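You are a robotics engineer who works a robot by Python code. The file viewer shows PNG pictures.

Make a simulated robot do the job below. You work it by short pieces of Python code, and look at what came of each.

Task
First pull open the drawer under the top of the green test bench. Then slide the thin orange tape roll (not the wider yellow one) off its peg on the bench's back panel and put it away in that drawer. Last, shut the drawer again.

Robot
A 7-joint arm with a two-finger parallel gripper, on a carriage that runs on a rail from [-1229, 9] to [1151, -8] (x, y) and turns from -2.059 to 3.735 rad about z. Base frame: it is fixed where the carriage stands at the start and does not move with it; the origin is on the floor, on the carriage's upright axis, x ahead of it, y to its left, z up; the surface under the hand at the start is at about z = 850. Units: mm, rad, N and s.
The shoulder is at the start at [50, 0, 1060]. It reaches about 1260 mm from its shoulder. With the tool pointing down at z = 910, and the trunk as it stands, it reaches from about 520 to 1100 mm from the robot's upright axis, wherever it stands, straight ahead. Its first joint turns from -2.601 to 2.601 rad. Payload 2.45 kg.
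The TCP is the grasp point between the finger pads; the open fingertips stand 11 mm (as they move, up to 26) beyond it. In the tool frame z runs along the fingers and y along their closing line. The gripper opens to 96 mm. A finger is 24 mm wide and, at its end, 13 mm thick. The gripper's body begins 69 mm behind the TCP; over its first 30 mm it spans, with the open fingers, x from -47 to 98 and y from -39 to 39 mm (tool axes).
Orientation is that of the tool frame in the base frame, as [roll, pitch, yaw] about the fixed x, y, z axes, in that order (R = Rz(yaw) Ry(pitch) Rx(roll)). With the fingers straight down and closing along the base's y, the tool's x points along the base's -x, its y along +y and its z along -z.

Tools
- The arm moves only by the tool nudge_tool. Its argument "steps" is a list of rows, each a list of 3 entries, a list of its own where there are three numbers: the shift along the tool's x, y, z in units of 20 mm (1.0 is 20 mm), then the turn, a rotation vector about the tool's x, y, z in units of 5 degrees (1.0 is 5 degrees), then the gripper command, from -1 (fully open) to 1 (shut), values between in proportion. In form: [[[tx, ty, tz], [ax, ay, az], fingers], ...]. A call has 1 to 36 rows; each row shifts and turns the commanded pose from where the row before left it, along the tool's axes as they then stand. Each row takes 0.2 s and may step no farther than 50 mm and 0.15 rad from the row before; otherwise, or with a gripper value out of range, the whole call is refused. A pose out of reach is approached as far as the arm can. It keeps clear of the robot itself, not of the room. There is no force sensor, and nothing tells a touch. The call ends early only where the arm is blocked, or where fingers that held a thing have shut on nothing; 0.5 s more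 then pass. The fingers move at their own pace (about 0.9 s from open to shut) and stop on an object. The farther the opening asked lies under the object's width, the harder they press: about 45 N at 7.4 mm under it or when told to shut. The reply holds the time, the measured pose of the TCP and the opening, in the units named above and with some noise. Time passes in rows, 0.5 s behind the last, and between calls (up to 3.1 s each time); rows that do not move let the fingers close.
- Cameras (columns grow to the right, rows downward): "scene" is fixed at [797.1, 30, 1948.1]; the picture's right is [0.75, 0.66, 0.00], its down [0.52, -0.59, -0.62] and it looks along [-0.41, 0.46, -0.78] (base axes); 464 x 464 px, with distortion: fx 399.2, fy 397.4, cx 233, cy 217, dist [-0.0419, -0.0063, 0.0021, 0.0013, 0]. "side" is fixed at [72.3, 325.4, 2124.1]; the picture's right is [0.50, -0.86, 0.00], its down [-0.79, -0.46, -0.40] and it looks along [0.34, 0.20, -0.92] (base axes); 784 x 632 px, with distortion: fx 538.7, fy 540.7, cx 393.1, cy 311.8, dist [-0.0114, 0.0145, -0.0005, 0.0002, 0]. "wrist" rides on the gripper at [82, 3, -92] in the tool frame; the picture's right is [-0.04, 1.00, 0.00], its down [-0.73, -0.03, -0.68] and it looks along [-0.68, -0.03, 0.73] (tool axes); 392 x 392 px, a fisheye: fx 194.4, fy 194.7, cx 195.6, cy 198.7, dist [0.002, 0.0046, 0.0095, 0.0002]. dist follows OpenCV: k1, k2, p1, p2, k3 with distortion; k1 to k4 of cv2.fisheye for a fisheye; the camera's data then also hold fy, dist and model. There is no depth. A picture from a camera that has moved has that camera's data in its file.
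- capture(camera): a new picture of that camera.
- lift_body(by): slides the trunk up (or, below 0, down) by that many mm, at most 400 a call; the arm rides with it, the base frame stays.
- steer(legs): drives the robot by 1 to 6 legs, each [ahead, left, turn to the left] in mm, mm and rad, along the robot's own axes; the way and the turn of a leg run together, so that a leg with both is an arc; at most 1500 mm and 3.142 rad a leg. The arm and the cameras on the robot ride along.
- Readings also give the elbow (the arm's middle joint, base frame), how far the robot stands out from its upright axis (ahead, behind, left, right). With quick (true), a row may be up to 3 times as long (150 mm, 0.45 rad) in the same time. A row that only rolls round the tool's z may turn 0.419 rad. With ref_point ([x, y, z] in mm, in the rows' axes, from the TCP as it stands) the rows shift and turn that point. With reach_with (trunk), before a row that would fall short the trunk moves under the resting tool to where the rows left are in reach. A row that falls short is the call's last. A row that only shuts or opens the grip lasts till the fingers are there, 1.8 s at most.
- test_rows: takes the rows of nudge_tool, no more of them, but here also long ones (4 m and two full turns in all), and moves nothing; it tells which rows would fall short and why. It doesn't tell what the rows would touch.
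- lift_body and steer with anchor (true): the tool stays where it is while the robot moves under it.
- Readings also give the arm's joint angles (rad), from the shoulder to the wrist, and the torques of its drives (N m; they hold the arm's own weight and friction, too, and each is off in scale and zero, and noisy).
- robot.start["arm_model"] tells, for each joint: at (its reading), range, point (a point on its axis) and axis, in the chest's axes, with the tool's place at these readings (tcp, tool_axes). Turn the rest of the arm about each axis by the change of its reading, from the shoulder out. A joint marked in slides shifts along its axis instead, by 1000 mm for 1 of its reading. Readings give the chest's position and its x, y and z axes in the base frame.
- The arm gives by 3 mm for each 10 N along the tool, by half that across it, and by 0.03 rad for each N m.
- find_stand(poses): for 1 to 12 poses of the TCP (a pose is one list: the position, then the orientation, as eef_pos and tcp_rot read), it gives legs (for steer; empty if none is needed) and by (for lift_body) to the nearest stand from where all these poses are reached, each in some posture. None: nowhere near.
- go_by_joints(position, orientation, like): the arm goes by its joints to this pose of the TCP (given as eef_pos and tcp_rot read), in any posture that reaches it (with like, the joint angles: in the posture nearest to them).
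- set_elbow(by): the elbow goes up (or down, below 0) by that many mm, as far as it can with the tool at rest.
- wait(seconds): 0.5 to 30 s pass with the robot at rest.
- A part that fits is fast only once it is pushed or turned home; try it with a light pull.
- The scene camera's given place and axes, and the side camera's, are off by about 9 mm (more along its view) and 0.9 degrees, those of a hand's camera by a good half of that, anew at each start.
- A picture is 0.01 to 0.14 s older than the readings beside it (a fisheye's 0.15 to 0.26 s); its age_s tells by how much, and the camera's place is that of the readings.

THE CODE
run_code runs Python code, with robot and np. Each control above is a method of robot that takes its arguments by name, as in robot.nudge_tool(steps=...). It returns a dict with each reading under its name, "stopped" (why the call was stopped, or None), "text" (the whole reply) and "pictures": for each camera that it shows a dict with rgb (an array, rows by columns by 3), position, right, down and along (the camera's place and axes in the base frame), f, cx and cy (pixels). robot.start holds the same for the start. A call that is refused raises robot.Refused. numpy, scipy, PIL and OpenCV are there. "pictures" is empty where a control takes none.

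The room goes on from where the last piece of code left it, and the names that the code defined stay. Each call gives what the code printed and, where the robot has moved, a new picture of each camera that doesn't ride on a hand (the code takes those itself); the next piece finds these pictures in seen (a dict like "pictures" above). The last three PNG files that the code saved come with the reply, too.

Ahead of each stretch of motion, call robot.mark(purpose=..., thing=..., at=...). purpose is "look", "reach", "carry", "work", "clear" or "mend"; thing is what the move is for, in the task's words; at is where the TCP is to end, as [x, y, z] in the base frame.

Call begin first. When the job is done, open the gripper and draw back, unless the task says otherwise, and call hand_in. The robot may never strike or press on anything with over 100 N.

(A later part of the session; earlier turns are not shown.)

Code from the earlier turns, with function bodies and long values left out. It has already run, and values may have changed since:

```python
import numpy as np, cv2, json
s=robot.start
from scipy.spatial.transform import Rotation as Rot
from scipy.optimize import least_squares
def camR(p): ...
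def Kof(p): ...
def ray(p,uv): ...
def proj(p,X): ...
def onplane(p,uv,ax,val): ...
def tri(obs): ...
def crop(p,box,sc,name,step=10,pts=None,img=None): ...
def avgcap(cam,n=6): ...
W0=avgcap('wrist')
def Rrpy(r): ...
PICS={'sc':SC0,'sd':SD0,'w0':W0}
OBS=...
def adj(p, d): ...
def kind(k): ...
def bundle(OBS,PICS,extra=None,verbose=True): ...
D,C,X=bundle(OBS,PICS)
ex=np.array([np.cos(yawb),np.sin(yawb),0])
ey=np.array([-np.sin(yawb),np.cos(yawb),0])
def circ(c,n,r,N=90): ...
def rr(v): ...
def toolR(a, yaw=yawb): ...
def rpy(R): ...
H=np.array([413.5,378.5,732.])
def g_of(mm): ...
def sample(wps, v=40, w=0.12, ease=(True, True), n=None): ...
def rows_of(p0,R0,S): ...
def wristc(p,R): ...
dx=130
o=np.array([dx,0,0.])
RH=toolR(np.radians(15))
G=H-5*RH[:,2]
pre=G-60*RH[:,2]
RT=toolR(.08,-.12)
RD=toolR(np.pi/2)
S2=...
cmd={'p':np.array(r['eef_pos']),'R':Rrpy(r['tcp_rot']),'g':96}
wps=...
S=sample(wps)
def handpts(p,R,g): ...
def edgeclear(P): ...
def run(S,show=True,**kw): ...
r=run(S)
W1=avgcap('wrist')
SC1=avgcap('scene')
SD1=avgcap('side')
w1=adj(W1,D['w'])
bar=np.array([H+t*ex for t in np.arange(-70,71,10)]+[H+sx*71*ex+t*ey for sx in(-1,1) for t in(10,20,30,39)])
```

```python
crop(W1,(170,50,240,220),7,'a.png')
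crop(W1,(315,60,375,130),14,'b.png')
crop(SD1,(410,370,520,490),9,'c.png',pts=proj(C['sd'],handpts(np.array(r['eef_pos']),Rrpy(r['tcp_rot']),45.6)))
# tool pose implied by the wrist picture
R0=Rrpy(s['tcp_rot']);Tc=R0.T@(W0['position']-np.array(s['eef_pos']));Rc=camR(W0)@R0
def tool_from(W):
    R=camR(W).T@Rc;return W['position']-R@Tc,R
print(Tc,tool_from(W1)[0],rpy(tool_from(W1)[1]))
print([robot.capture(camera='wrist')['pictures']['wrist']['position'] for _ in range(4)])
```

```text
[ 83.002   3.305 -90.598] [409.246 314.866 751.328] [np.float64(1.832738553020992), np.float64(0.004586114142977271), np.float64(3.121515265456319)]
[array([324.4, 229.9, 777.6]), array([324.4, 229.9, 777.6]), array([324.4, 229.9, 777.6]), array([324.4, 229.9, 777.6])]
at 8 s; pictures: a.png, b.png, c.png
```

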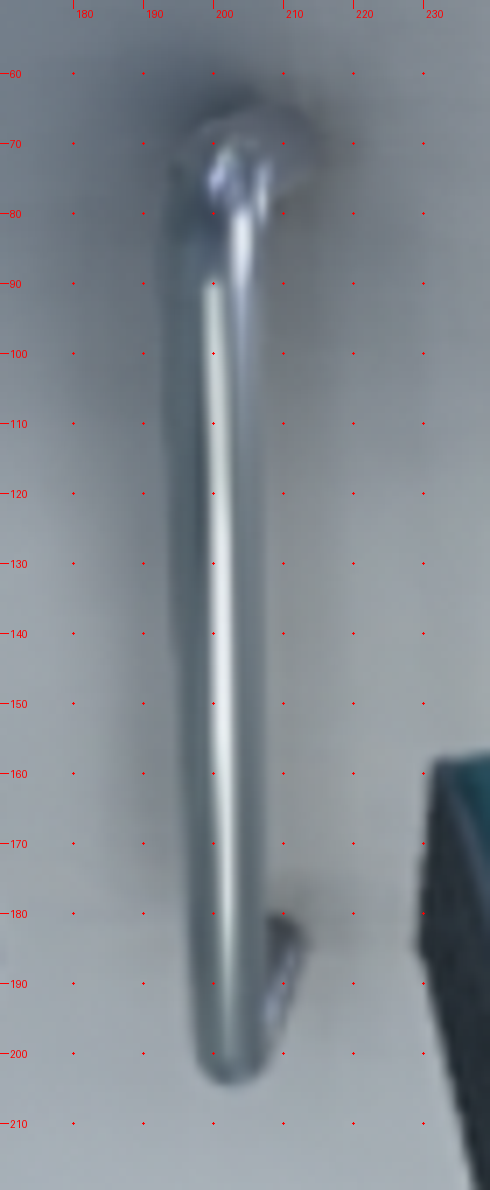

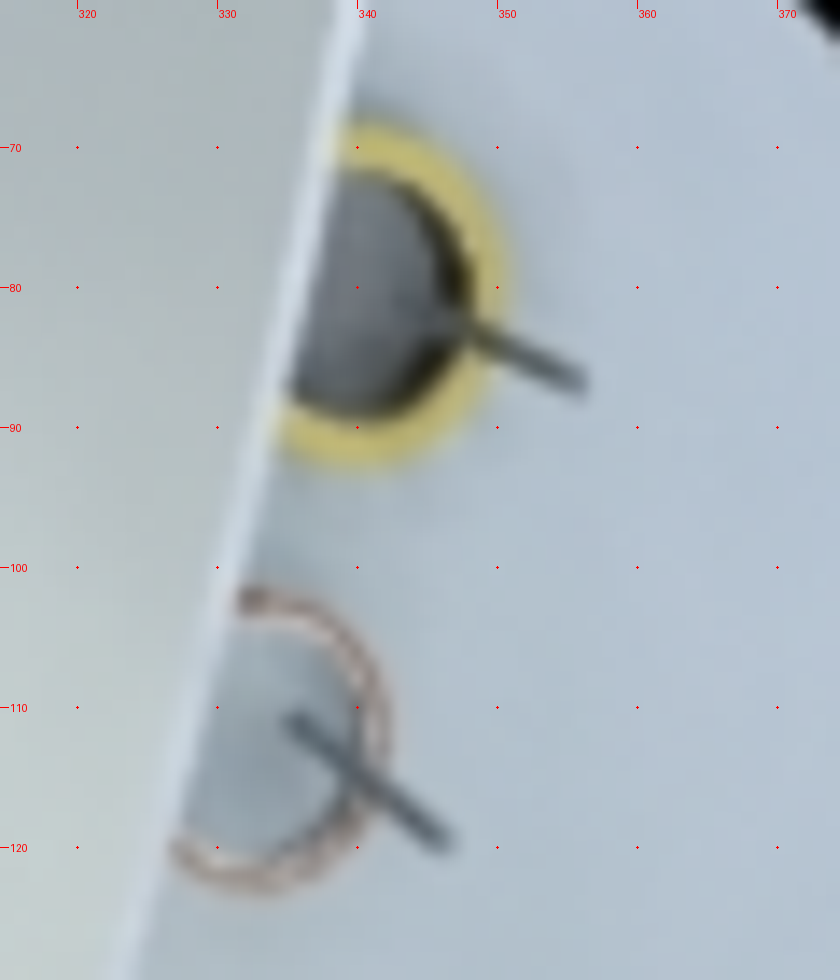

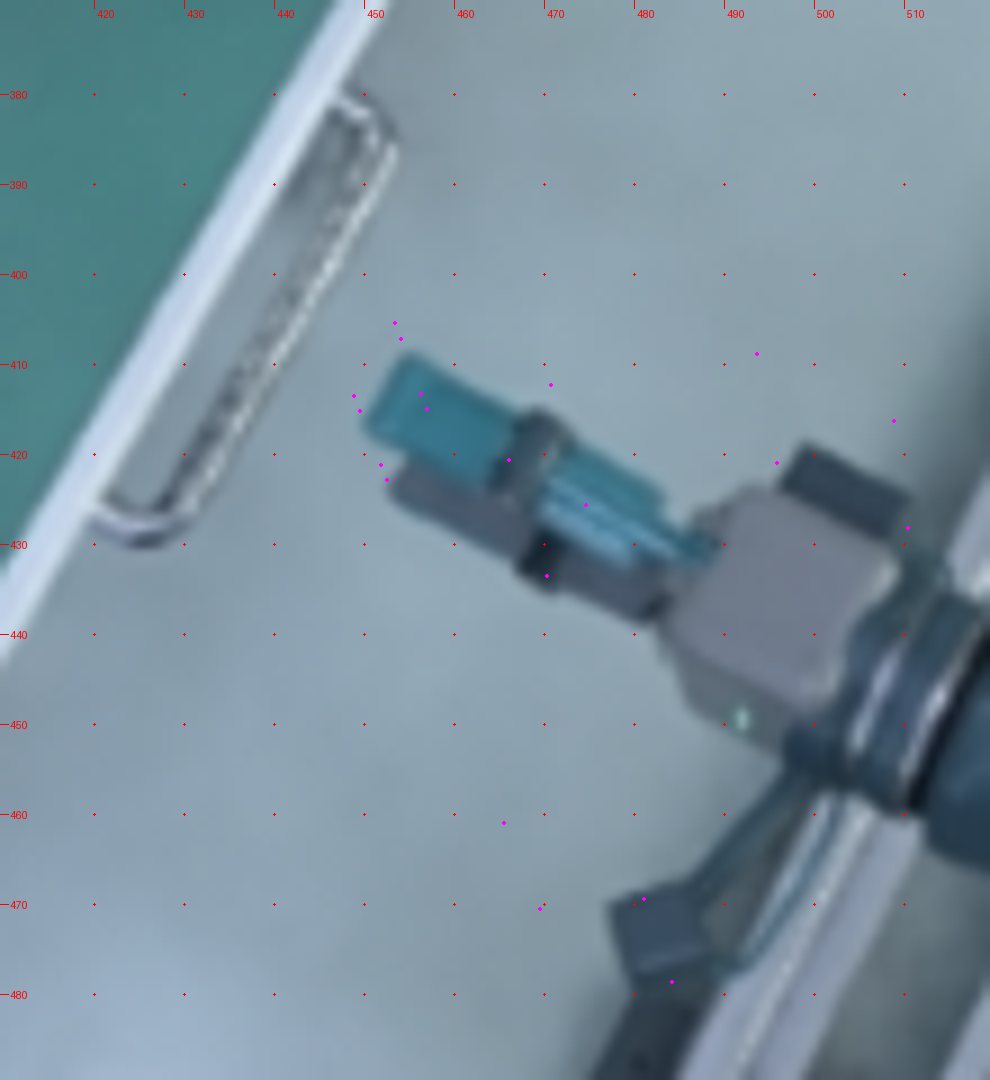

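```python
PICS['w1']=W1
p1,R1=tool_from(W1)
OBS['pegtip']['w1']=(346.3,119.8);OBS['pegbase']['w1']=(335.2,110.7);OBS['ypegtip']['w1']=(356,86.8)
OBS['postL']={'sc':(206.3,307.7),'w1':(209.5,70.5)};OBS['postR']={'sc':(238.3,335.3),'w1':(209,183.5)}
OBS['ftip1']={'sc':(203.5,330.7),'sd':(452.3,412.7)}
OBS['barM']={'sc':(213.6,329.3),'sd':(440,406.6),'w1':(201,151)}
def extra(X,C):
    t=R1.T@(X['ftip1']-p1)
    r_=[(t[0])/1.2,(t[1]-33)/2,(t[2]-22)/2.5,(X['postL'][2]-X['postR'][2])/.5,(X['postL'][2]-X['barM'][2])/.5,((X['barM']-(X['postL']+X['postR'])/2)@ex)/1.5]
    q=proj(C['w1'],p1+np.array([[11,-22.8,22],[-11,-22.8,22],[11,22.8,22],[-11,22.8,22]])@R1.T)-np.array([(164.5,160.5),(169,186),(231.5,158.3),(229.3,185)])
    return r_+list((q/[1.,3.]).ravel())
D,C,X=bundle(OBS,PICS,extra);print(np.round(extra(X,C),1))
zt=X['matFR'][2]
a_,b_=onplane(C['sd'],(403,444),2,zt),onplane(C['sc'],(8,125),2,zt)
print(a_,b_,np.arctan2(*(X['matFR']-a_)[1::-1]),np.arctan2(*(X['matFR']-b_)[1::-1]),-np.arctan2(*(X['matBR']-X['matFR'])[:2]))
yf=X['postL'][1]
print('front top/bottom',onplane(C['w1'],(283,100),1,yf),onplane(C['w1'],(146,100),1,yf))
```

```text
sc [-0.29 -0.37  0.28] [ 0.4 -3.   2.8]
sd [ 0.19 -0.13  0.35] [-0.5 -0.6  4. ]
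w [ 0.77 -0.09  0.02] [-1.9  1.   0.5]
matFR [703.3 402.6 849.8] {'sc': 0.1, 'sd': 0.1}
matBR [ 712.1 1061.8  849.8] {'sc': 0.1, 'sd': 0.1}
cap [551.1 962.7 921.9] {'sc': 0.3, 'sd': 0.2}
btn [386.8 678.4 895.1] {'sc': 0.3, 'sd': 0.2, 'w0': 0.3}
dFL [255.4 665.9 891.9] {'sc': 0.2, 'sd': 0.2, 'w0': 0.1}
dBL [255.5 693.5 891.8] {'sc': 0.1, 'sd': 0.1, 'w0': 0.1}
dBR [339.2 693.4 893.6] {'sc': 0.2, 'sd': 0.4, 'w0': 0.4}
dFR [339.4 665.1 893. ] {'sc': 0.3, 'sd': 0.3, 'w0': 0.1}
pBL [250.  867.7 900. ] {'sc': 0.2, 'sd': 0.1}
pFL [249.  709.2 899.5] {'sc': 0.5, 'sd': 0.9, 'w0': 0.4}
pFR [406.8 707.8 900.4] {'sc': 0.5, 'sd': 1.0, 'w0': 0.5}
pBR [407.9 865.4 900. ] {'sc': 0.2, 'sd': 0.1}
ring1 [ -0.9 862.2 900.9] {'sc': 0.0, 'sd': 0.3, 'w0': 0.2}
ring2 [ -1.3 789.2 901. ] {'sc': 0.1, 'w0': 0.0}
tBR [ 71.8 892.7 900. ] {'sc': 0.1, 'sd': 1.1, 'w0': 0.3}
tBL [-74.3 894.4 898.2] {'sc': 0.2, 'sd': 0.1}
tdFL [-49.7 712.3 902.6] {'sc': 0.3, 'sd': 0.5, 'w0': 0.2}
tdFR [ 47.5 712.5 899. ] {'sc': 0.5, 'w0': 0.1}
tdBR [ 46.5 737.5 901.1] {'sc': 0.1, 'w0': 0.0}
tdBL [-49.5 736.6 906.2] {'sc': 0.3, 'w0': 0.2, 'sd': 0.4}
pegtip [ 530.9  989.6 1184.4] {'sc': 0.2, 'sd': 0.1, 'w1': 0.1}
pegbase [ 531.9 1089.  1171.7] {'sc': 0.3, 'sd': 0.3, 'w1': 0.4}
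ypegtip [ 390.5  990.8 1185.1] {'sc': 0.2, 'sd': 0.1, 'w1': 0.1}
plug [  11.9 1066.5  899.4] {'sc': 0.2, 'sd': 0.1}
redBL [594.1 829.4 909. ] {'sc': 0.1, 'sd': 0.1}
redBR [693.  828.4 907.4] {'sc': 0.1, 'sd': 0.1}
postL [349.8 418.9 736.9] {'sc': 0.4, 'w1': 0.4}
postR [488.6 417.2 736.7] {'sc': 0.2, 'w1': 0.2}
ftip1 [409.9 344.5 777.1] {'sc': 0.2, 'sd': 0.1}
barM [418.  379.8 736.7] {'sc': 0.1, 'sd': 0.2, 'w1': 0.1}
[-0.2 -0.2 -0.   0.4  0.3 -0.3  0.5  0.3 -0.1 -0.1 -0.3  0.3 -0.2 -0.3]
[268.856 408.108 849.787] [-863.881  423.47   849.787] -0.01277156060689226 -0.013341922488657737 -0.013425813094636273
front top/bottom [371.716 418.874 808.027] [380.464 418.874 665.991]
at 8 s; pictures: none, as the robot has not moved
```

```python
yawb=-0.0133
ex=np.array([np.cos(yawb),np.sin(yawb),0]);ey=np.array([-np.sin(yawb),np.cos(yawb),0])
H=np.array([418.5,379.8,736.8]);RH=toolR(np.radians(15),yawb);G=H-2*RH[:,2]
cmd['p']=(np.array(r['eef_pos'])+p1)/2;cmd['R']=Rrpy(r['tcp_rot'])
robot.mark(purpose='reach',thing='drawer handle',at=[float(x) for x in G])
r=run(sample([(cmd['p'],cmd['R'],45),(G,RH,32)],v=22))
e=np.array(r['eef_pos'])-G
if not r['stopped'] and np.linalg.norm(e)<6:
    if np.linalg.norm(e)>1.5: cmd['p']=np.array(r['eef_pos'])
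    r=run([(G,RH,24),(G,RH,0)])
W2=avgcap('wrist');crop(W2,(0,0,392,392),3,'a.png',step=20)
```

```text
t: 9.4
eef_pos: [419.8, 378.2, 733.2]
tcp_rot: [1.83, -0.002, 3.13]
finger_gap: 31.9
joint angles: [-0.326, 1.094, 0.075, 0.056, 1.48, -1.161, -0.41]
joint torques: [-1.2, 21.38, -17.92, -13.27, 1.11, -0.46, 0.01]
elbow: [333.4, 138.2, 835.1]
joints allow a turn about the tool's z of: [3.316, -2.618]
trunk travel left (down, up): [-565.0, 145.0]
robot x, y, heading: [-128.0, 0.6, -0.005]
stands out: [1491.0, 1310.0, 411.0, 218.0]
chest position: [-129.9, 0.8, 1060.0]
chest axes: [[1.0, -0.0032, 0.0], [0.0032, 1.0, 0.0], [0.0, 0.0, 1.0]]
stopped None err [ 1.326  0.332 -4.118] [0.003 0.002 0.002]
t: 10.2
eef_pos: [418.9, 377.8, 737.0]
tcp_rot: [1.83, -0.002, 3.13]
finger_gap: 11.1
joint angles: [-0.328, 1.101, 0.073, 0.054, 1.478, -1.159, -0.405]
joint torques: [-0.57, 20.66, -19.79, -14.7, 1.32, -0.93, -0.01]
elbow: [334.0, 139.3, 840.4]
joints allow a turn about the tool's z of: [3.316, -2.618]
trunk travel left (down, up): [-565.0, 145.0]
robot x, y, heading: [-128.0, 0.6, -0.005]
stands out: [1491.0, 1310.0, 408.0, 218.0]
chest position: [-129.8, 0.9, 1059.9]
chest axes: [[1.0, -0.0032, -0.0001], [0.0032, 1.0, -0.0001], [0.0001, 0.0001, 1.0]]
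stopped None err [ 0.426 -0.068 -0.318] [0.003 0.002 0.002]
at 10 s; pictures: scene, side, a.png
```

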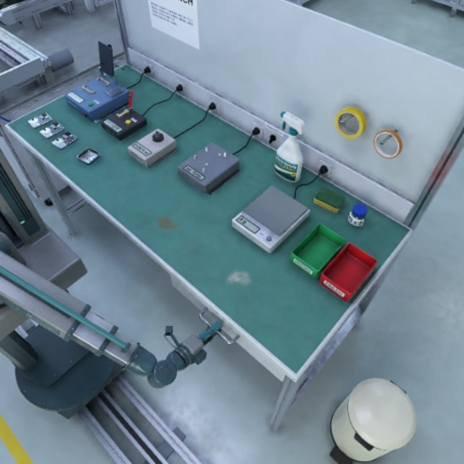

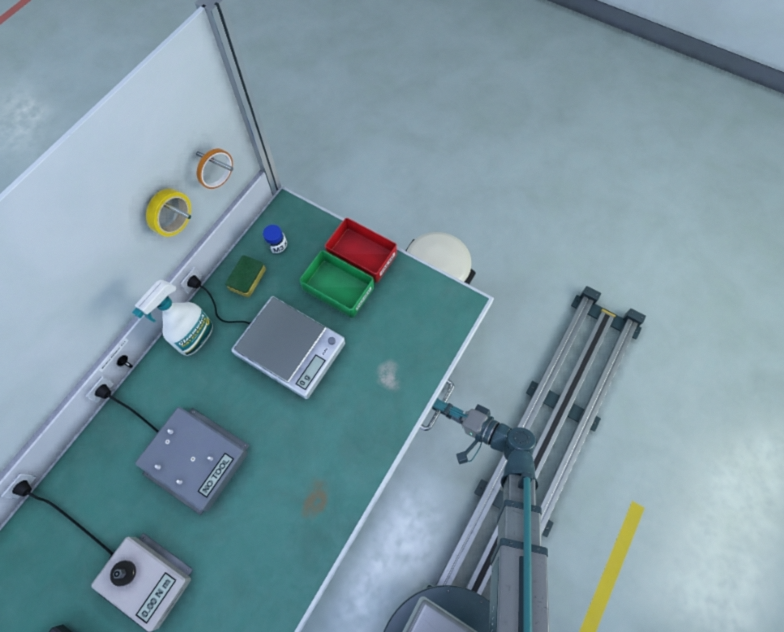

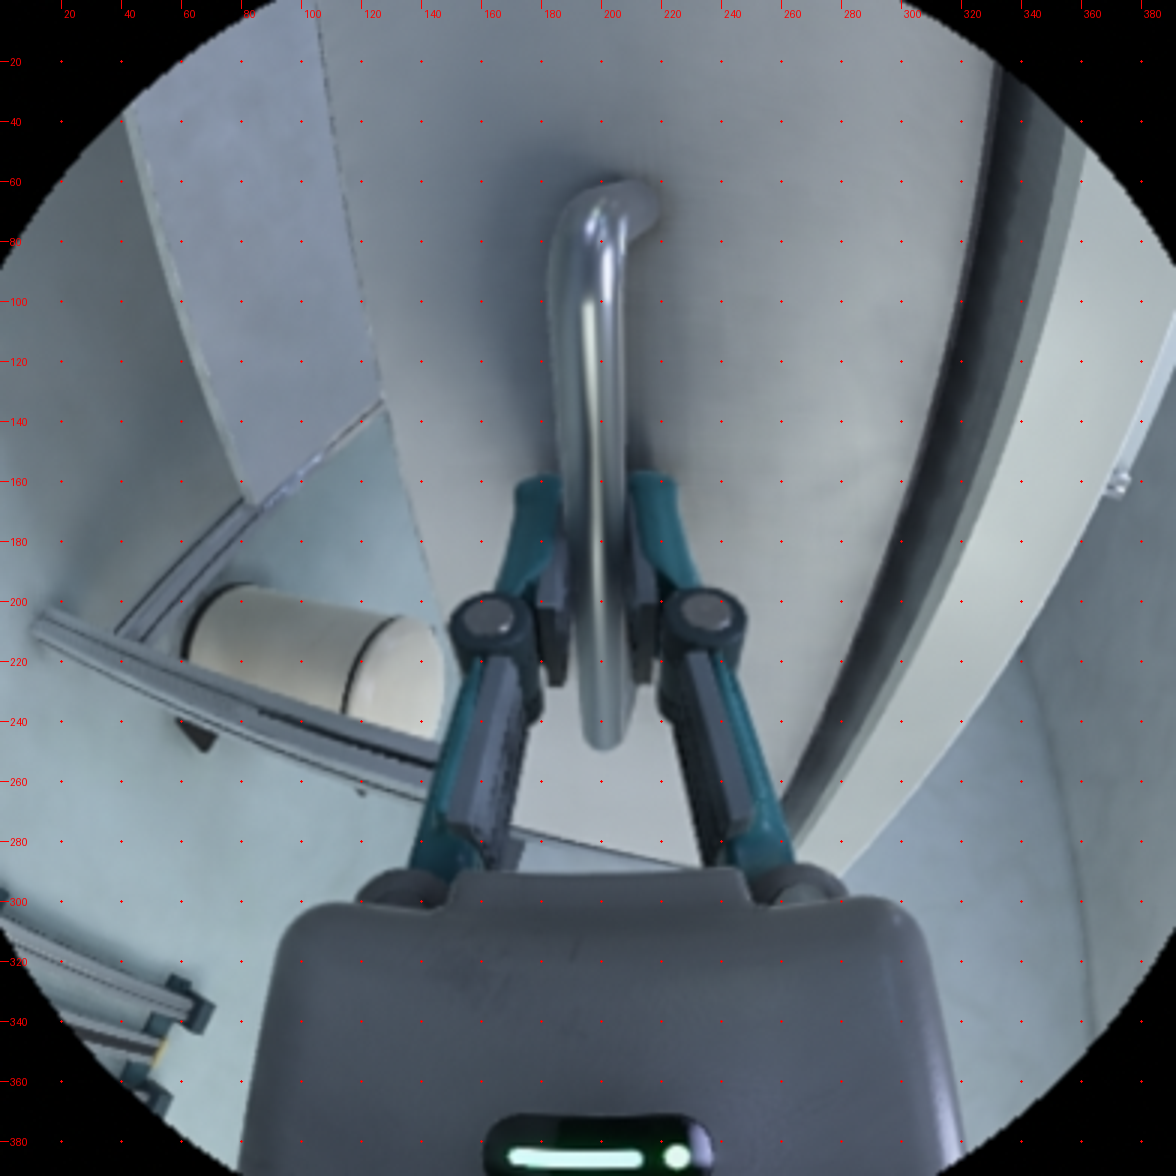

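```python
robot.mark(purpose='work',thing='drawer',at=[float(x) for x in G-240*ey])
r=run(sample([(cmd['p'],RH,0),(G-15*ey,RH,0),(G-170*ey,RH,0)],v=[10,20]))
W3=avgcap('wrist');SC3=avgcap('scene');SD3=avgcap('side')
crop(W3,(0,0,392,392),3,'a.png',step=20)
crop(SC3,(100,240,380,464),4,'b.png',step=20)
crop(SD3,(360,290,580,540),4,'c.png',step=20)
```

```text
t: 13.1
eef_pos: [418.0, 208.6, 736.5]
tcp_rot: [1.827, -0.001, 3.133]
finger_gap: 11.1
joint angles: [0.0, 1.077, 0.061, 0.042, 1.346, -1.445, -0.48]
joint torques: [-0.09, 14.27, -23.99, -19.1, -0.62, -1.49, 0.06]
elbow: [329.2, 0.4, 838.5]
joints allow a turn about the tool's z of: [3.491, -2.443]
trunk travel left (down, up): [-565.0, 145.0]
robot x, y, heading: [-128.0, 0.6, -0.005]
stands out: [1491.0, 1310.0, 332.0, 218.0]
chest position: [-129.7, 0.9, 1060.0]
chest axes: [[1.0, -0.0031, -0.0002], [0.0031, 1.0, 0.0], [0.0002, 0.0, 1.0]]
stopped None err [ 1.787  0.717 -0.818] [0.006 0.001 0.005]
at 13 s; pictures: scene, side, a.png, b.png, c.png
```

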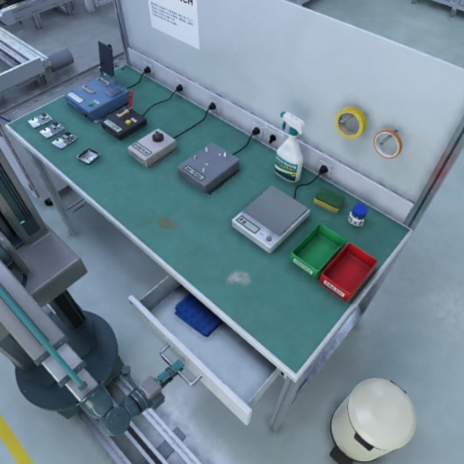

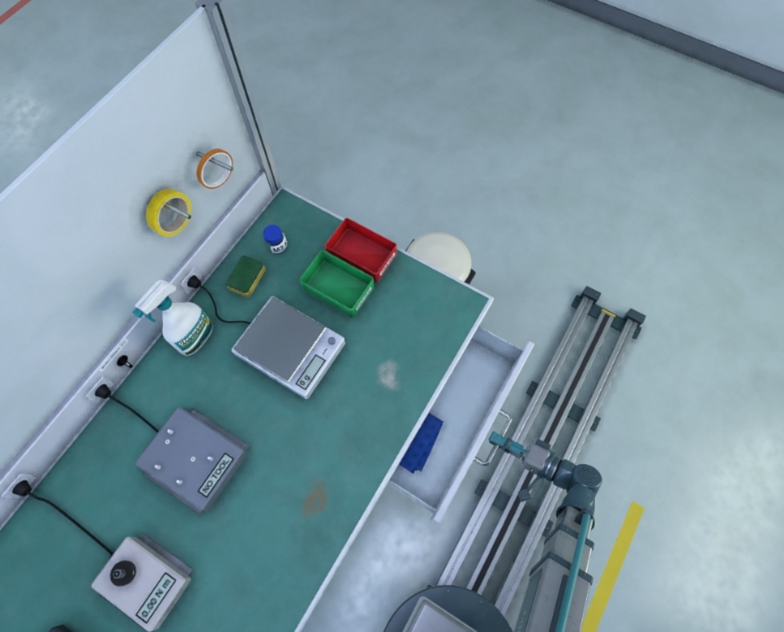

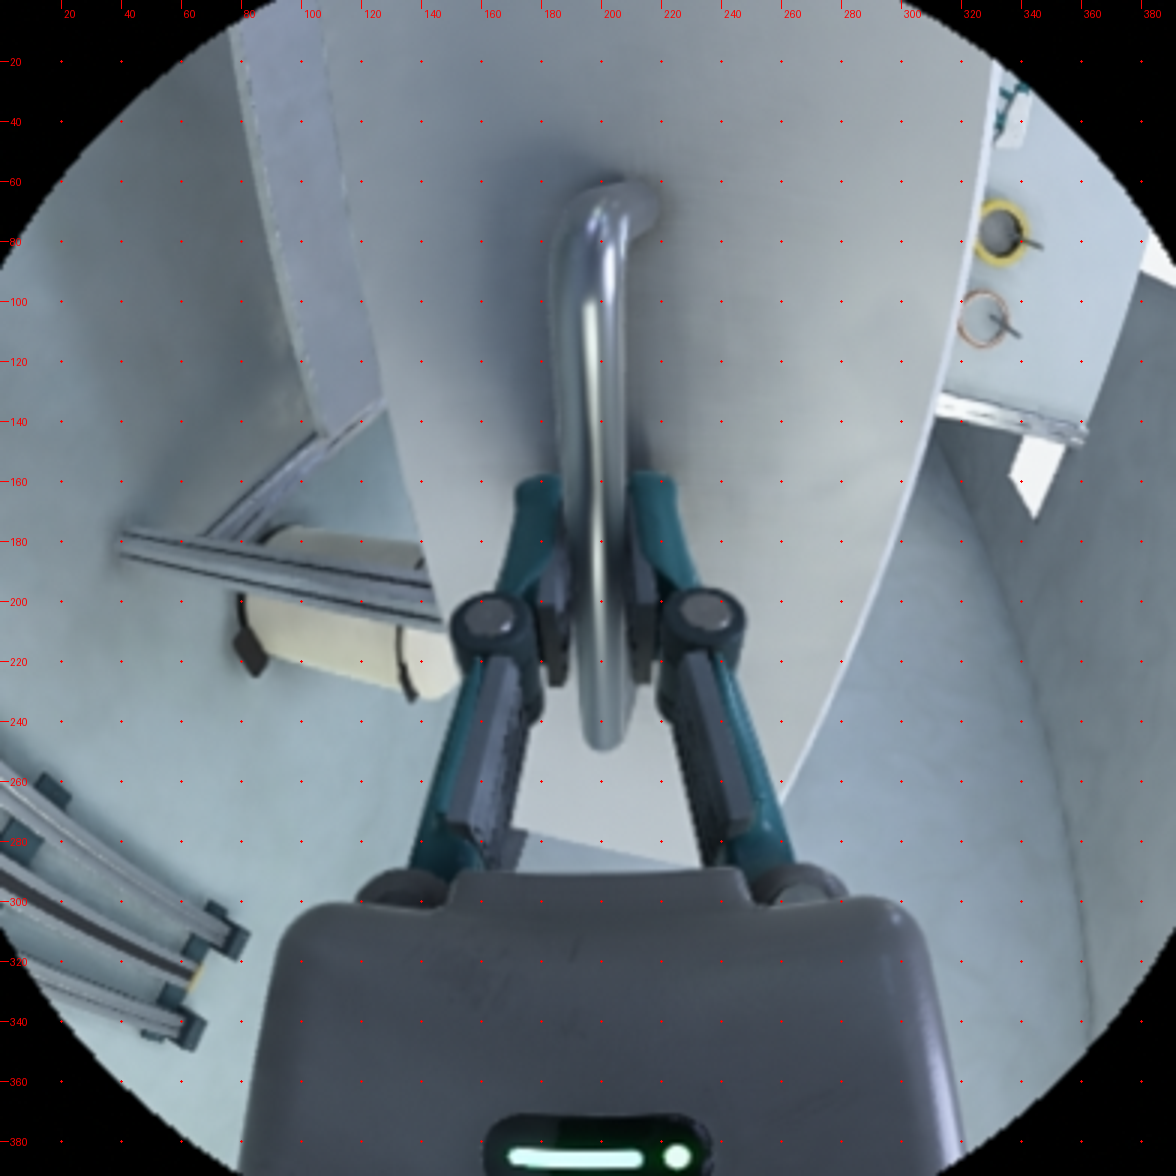

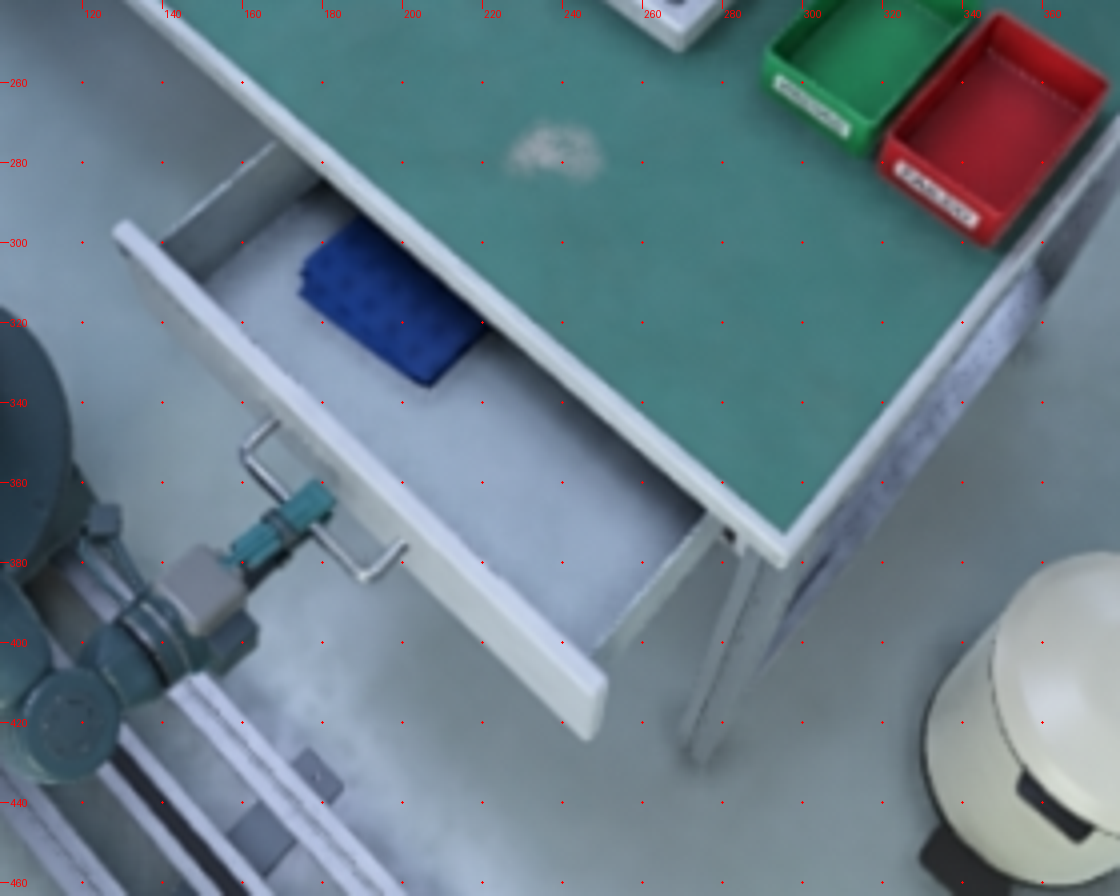

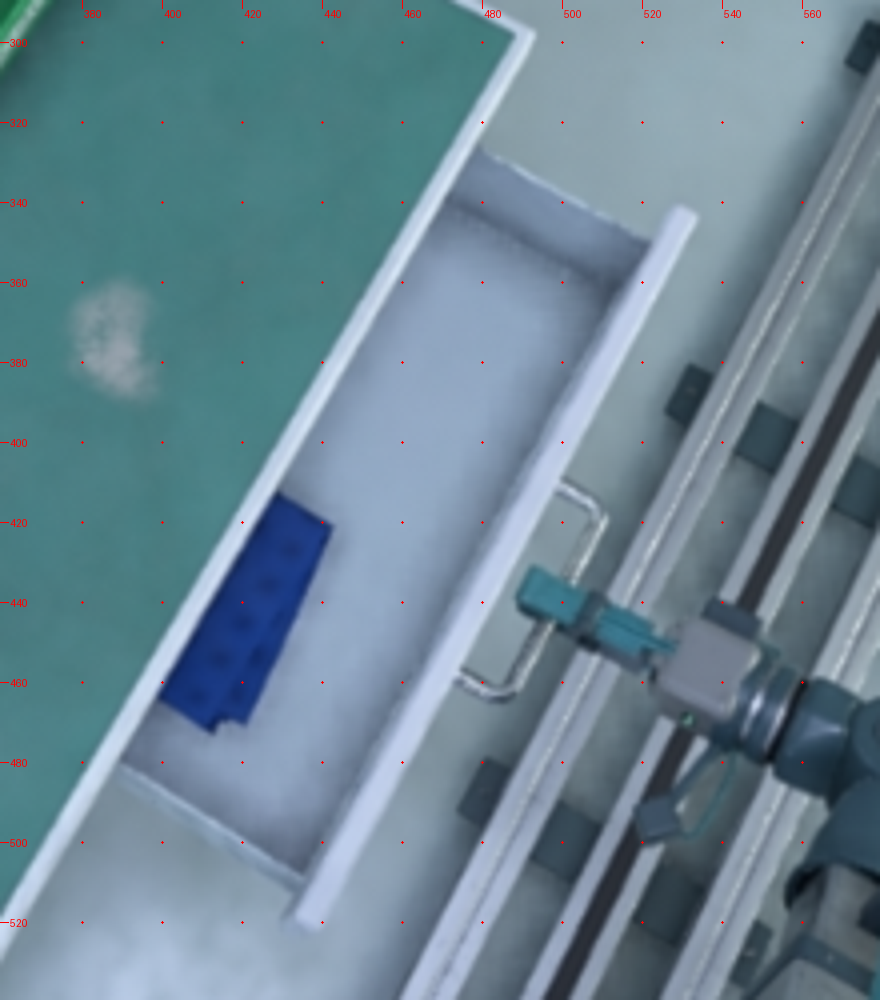

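```python
r=run(sample([(cmd['p'],RH,0),(G-240*ey+np.array([0.8,0,0]),RH,0)],v=11))
SC4=avgcap('scene');SD4=avgcap('side');W4=avgcap('wrist')
crop(W4,(0,0,392,392),2,'a.png',step=20)
crop(SC4,(100,260,300,464),6,'b.png',step=10)
crop(SD4,(380,310,570,550),5,'c.png',step=10)
```

```text
t: 15.3
eef_pos: [417.9, 137.6, 737.6]
tcp_rot: [1.829, -0.001, 3.133]
finger_gap: 11.1
joint angles: [0.143, 1.08, 0.063, 0.045, 1.279, -1.567, -0.508]
joint torques: [0.54, 16.01, -23.84, -19.49, 0.03, -1.9, 0.06]
elbow: [327.7, -58.9, 841.2]
joints allow a turn about the tool's z of: [3.491, -2.443]
trunk travel left (down, up): [-565.0, 145.0]
robot x, y, heading: [-128.0, 0.6, -0.005]
stands out: [1491.0, 1310.0, 333.0, 219.0]
chest position: [-129.6, 1.0, 1059.9]
chest axes: [[1.0, -0.0032, -0.0003], [0.0032, 1.0, -0.0001], [0.0003, 0.0001, 1.0]]
stopped None err [ 1.818 -0.29   0.282] [0.004 0.001 0.005]
at 15 s; pictures: scene, side, a.png, b.png, c.png
```

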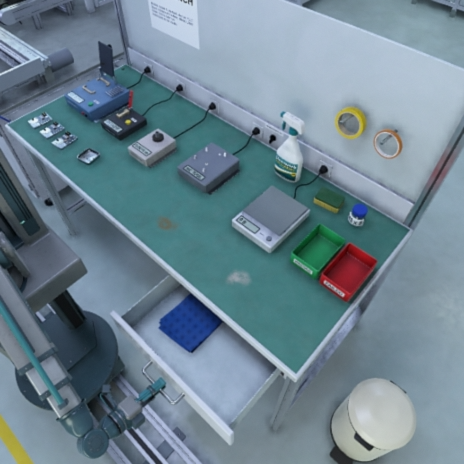

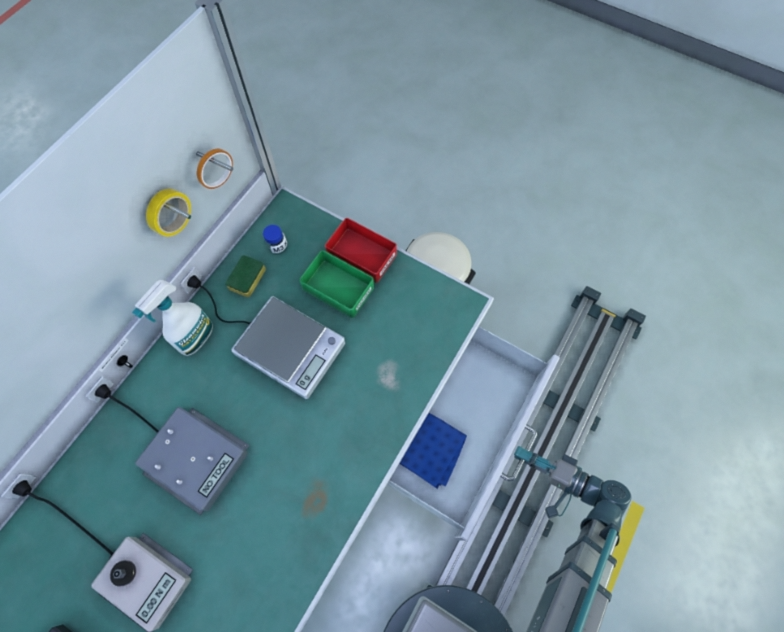

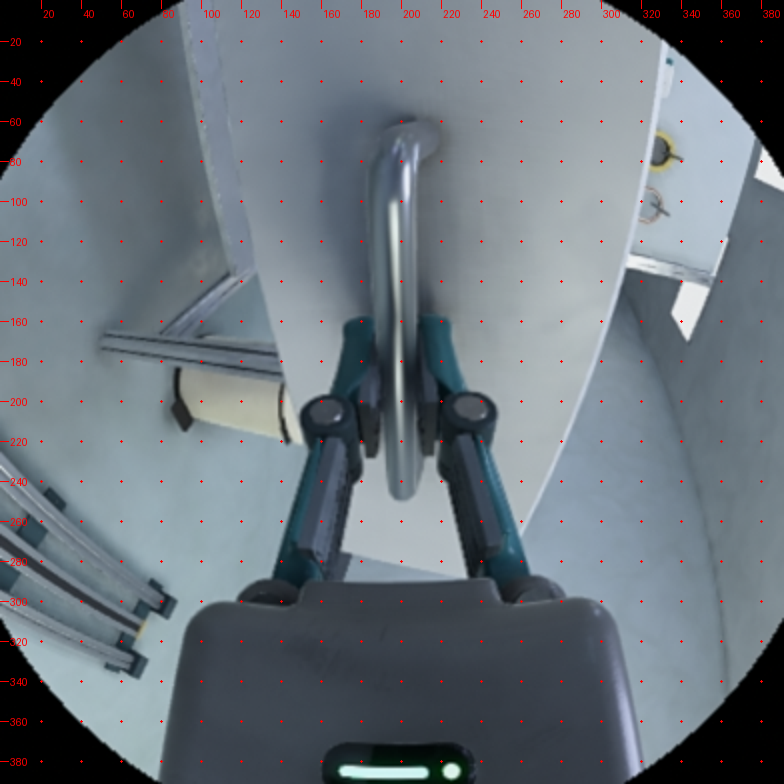

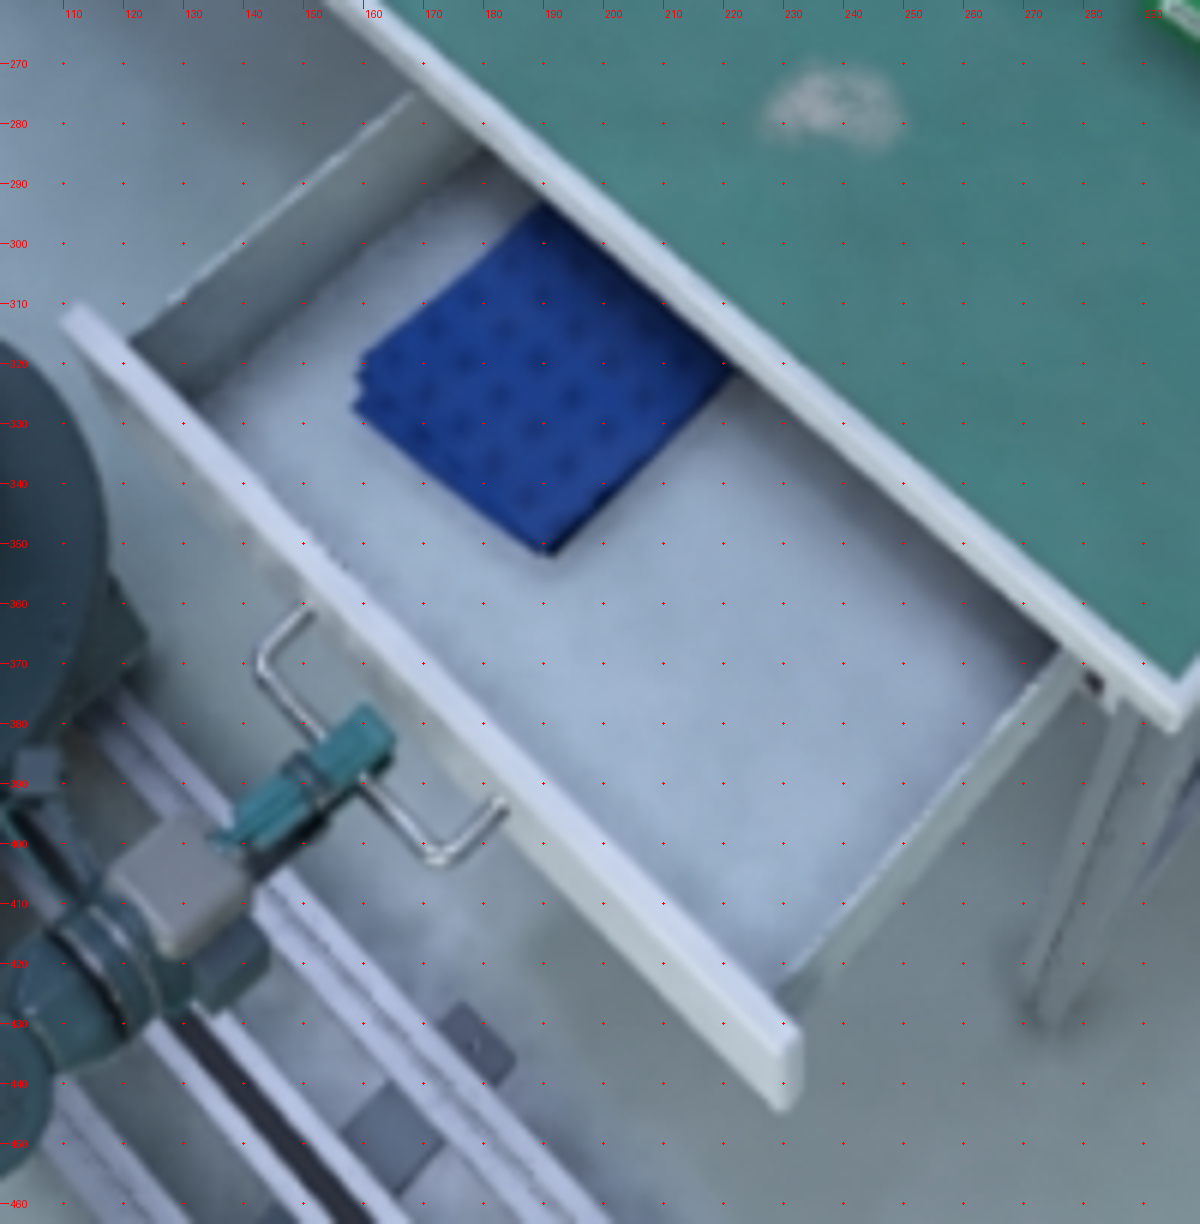

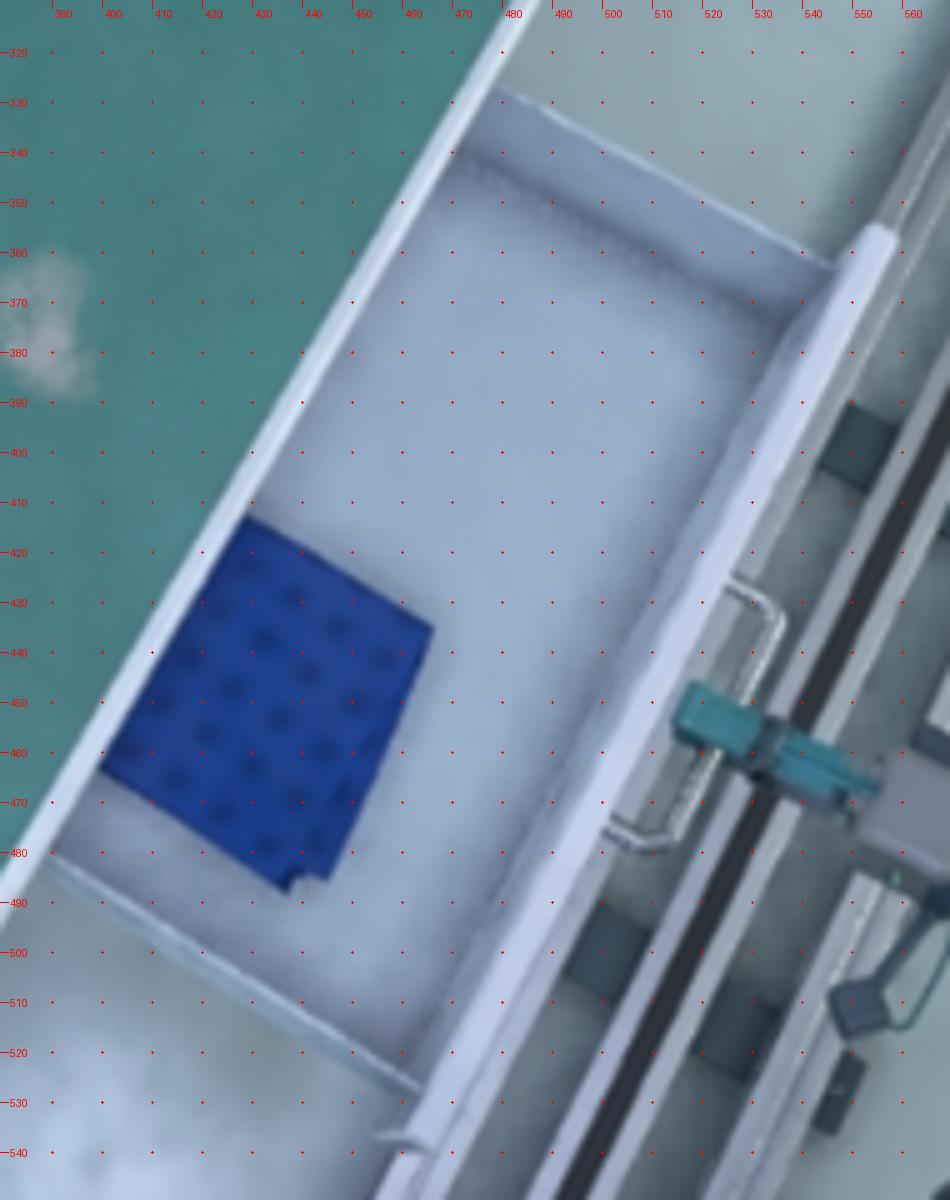

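```python
Gopen=np.array(r['eef_pos'])
print('cloth',tri([(C['sc'],(191.3,352)),(C['sd'],(466.3,435))]),tri([(C['sc'],(158,327.3)),(C['sd'],(445,485.7))]))
print('front top R',tri([(C['sc'],(230,435)),(C['sd'],(559,356.5))]),tri([(C['sc'],(233,431)),(C['sd'],(553,354))]))
print('wall top R',tri([(C['sc'],(227.5,425)),(C['sd'],(547,364))]),'L',tri([(C['sc'],(120.5,316)),(C['sd'],(464,527.5))]))
for uv in((181,283.5),(131,327)): print('floor line L',onplane(C['sc'],uv,0,187))
for uv in((470,338.5),(537,375.5)): print('floor line R',onplane(C['sd'],uv,0,647))
so=least_squares(rr,[532,1050,1142,0,0,39],x_scale=[1,1,1,.02,.02,1]);print(so.x,np.round(so.fun,2))
v=so.x;nT=np.array([v[3],1,v[4]]);nT/=np.linalg.norm(nT)
RT=toolR(-np.arcsin(nT[2]),-np.arctan2(nT[0],nT[1]))
Bf=v[:3]-41.5*RT[:,1]   # wall's middle at the bottom, front face
GT=Bf-12*RT[:,2]+np.array([0,0,2]);preT=GT-60*RT[:,2]
print(Bf,GT,preT)
p0=cmd['p']
S=[(p0,RH,36)]+sample([(p0,RH,36),(p0-42*RH[:,2],RH,36),(np.array([440,92,800.]),RH,36),(np.array([470,170,915.]),toolR(.22,-.03),36),(np.array([495,480,1030.]),toolR(.15,-.07),36),(preT-70*RT[:,2],RT,36),(preT,RT,36)],v=[22,32,42,45,45,40])
print(len(S),robot.test_rows(steps=rows_of(cmd['p'],cmd['R'],S))['text'])
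def hclear(P): return np.min(np.hypot(P[:,1]-139.6,P[:,2]-736.8))-6
def fclear(P): return np.min(np.hypot(np.maximum(np.maximum(177-P[:,1],P[:,1]-197),0),np.maximum(P[:,2]-810,0)))
for q in S[:16]: P=handpts(*q);print(q[0],round(hclear(P)),round(fclear(P)),round(edgeclear(P)))
print(max(np.linalg.norm(x[0])*20 for x in rows_of(cmd['p'],cmd['R'],S)))
```

```text
cloth (array([400.204, 288.59 , 685.508]), [2.9, 2.9]) (array([258.553, 275.176, 683.605]), [1.4, 1.4])
front top R (array([667.215, 177.235, 812.108]), [1.2, 1.2]) (array([666.842, 191.372, 807.887]), [0.4, 0.4])
wall top R (array([643.491, 193.5  , 788.568]), [1.5, 1.5]) L (array([187.119, 199.705, 787.517]), [3.5, 3.5])
floor line L [187.    449.062 663.676]
floor line L [187.    218.099 674.287]
floor line R [647.    401.744 680.799]
floor line R [647.    190.976 674.01 ]
[ 531.114 1045.982 1143.409    0.132   -0.07    40.104] [0.02 0.29 0.26 0.38 0.04 0.1  0.1  0.06 0.3  0.52 0.03 0.1  0.12 0.28 0.16 0.24 0.32 0.37 0.1  0.21 0.12]
[ 530.737 1043.117 1102.01 ] [ 529.176 1031.249 1104.845] [ 521.37   971.905 1109.023]
29 every row is in reach
[416.082 137.89  737.318] 24 6 232
[415.839 127.53  737.768] 15 16 242
[415.594 109.662 740.997] 9 34 259
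[415.762  96.733 749.575] 19 47 271
[429.031  92.916 776.322] 24 51 272
[443.222  93.002 809.554] 40 55 272
[453.527 108.46  845.595] 68 49 257
[462.493 135.839 882.236] 104 43 236
[469.329 166.369 912.09 ] 130 66 213
[474.232 197.28  933.442] 153 85 188
[478.504 233.747 952.451] 180 102 159
[482.246 274.556 969.49 ] 204 127 133
[485.544 318.384 984.829] 226 150 116
[488.481 363.913 998.743] 253 170 114
[ 491.144  409.82  1011.503] 285 199 122
[ 493.616  454.786 1023.383] 319 232 132
47.72229516701071
at 15 s; pictures: scene, side
```

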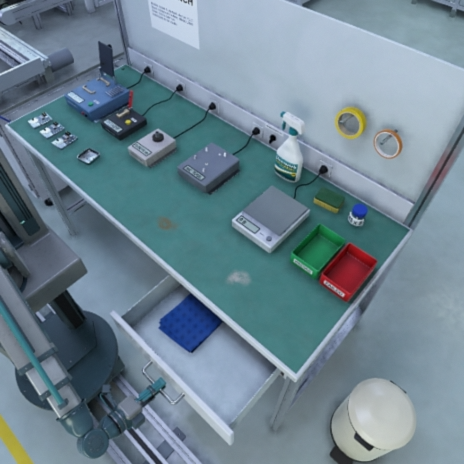

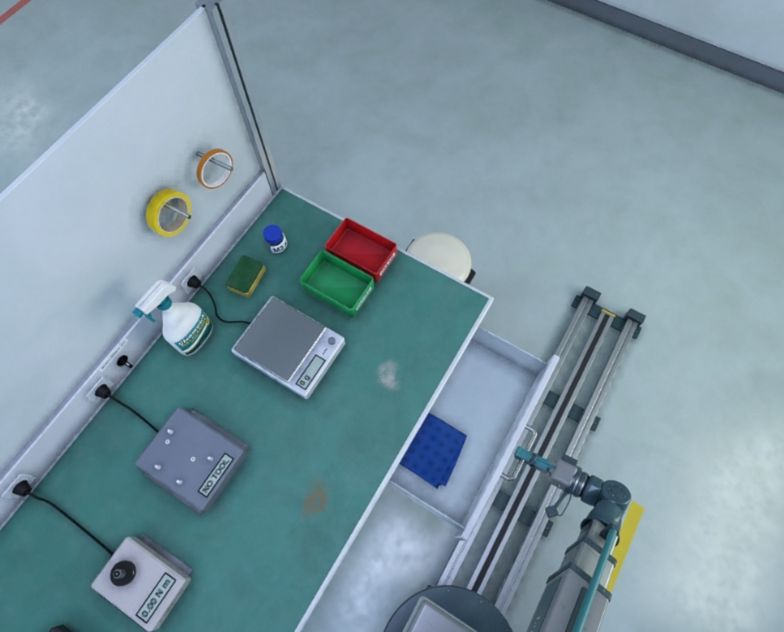

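```python
p0=cmd['p'];pb=p0-48*RH[:,2]
robot.mark(purpose='clear',thing='drawer handle',at=[float(x) for x in pb])
r=run([(p0,RH,36)]+sample([(p0,RH,36),(pb,RH,36)],v=28),show=False)
print(r['finger_gap'],r['eef_pos'])
if not r['stopped']:
    robot.mark(purpose='reach',thing='thin orange tape roll',at=[float(x) for x in GT])
    S=sample([(pb,RH,36),(np.array([440,98,825.]),RH,36),(np.array([470,190,925.]),toolR(.22,-.03),36),(np.array([495,480,1030.]),toolR(.15,-.07),36),(preT-70*RT[:,2],RT,36),(preT,RT,36)],v=[38,42,45,45,38])
    r=run(S)
W5=avgcap('wrist');SC5=avgcap('scene');SD5=avgcap('side')
P=np.r_[circ(v[:3],nT,45),circ(v[:3],nT,38),[X['pegtip'],X['pegbase']]]
crop(W5,(0,0,392,392),3,'a.png',step=20,pts=proj(adj(W5,D['w']),P))
crop(W5,(170,80,340,220),7,'b.png',step=10)
crop(SD5,(170,130,320,260),7,'c.png',step=10)
```

```text
stopped None err [0.434 0.271 2.059] [-0.002  0.007  0.005]
35.6 [415.9, 91.8, 751.8]
t: 23.0
eef_pos: [523.2, 973.7, 1107.6]
tcp_rot: [1.643, -0.005, 3.012]
finger_gap: 35.6
joint angles: [-0.925, 1.637, 0.253, 0.241, 1.314, -0.538, 0.258]
joint torques: [-1.12, 36.24, 3.66, 3.55, 0.58, 0.51, -0.04]
elbow: [435.5, 677.9, 1115.9]
joints allow a turn about the tool's z of: [2.618, -3.142]
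trunk travel left (down, up): [-565.0, 145.0]
robot x, y, heading: [-128.0, 0.7, -0.005]
stands out: [1491.0, 1310.0, 1004.0, 219.0]
chest position: [-129.9, 0.8, 1060.0]
chest axes: [[1.0, -0.0032, 0.0], [0.0032, 1.0, 0.0], [0.0, 0.0, 1.0]]
stopped None err [ 1.83   1.795 -1.423] [-0.002  0.005  0.001]
at 23 s; pictures: scene, side, a.png, b.png, c.png
```

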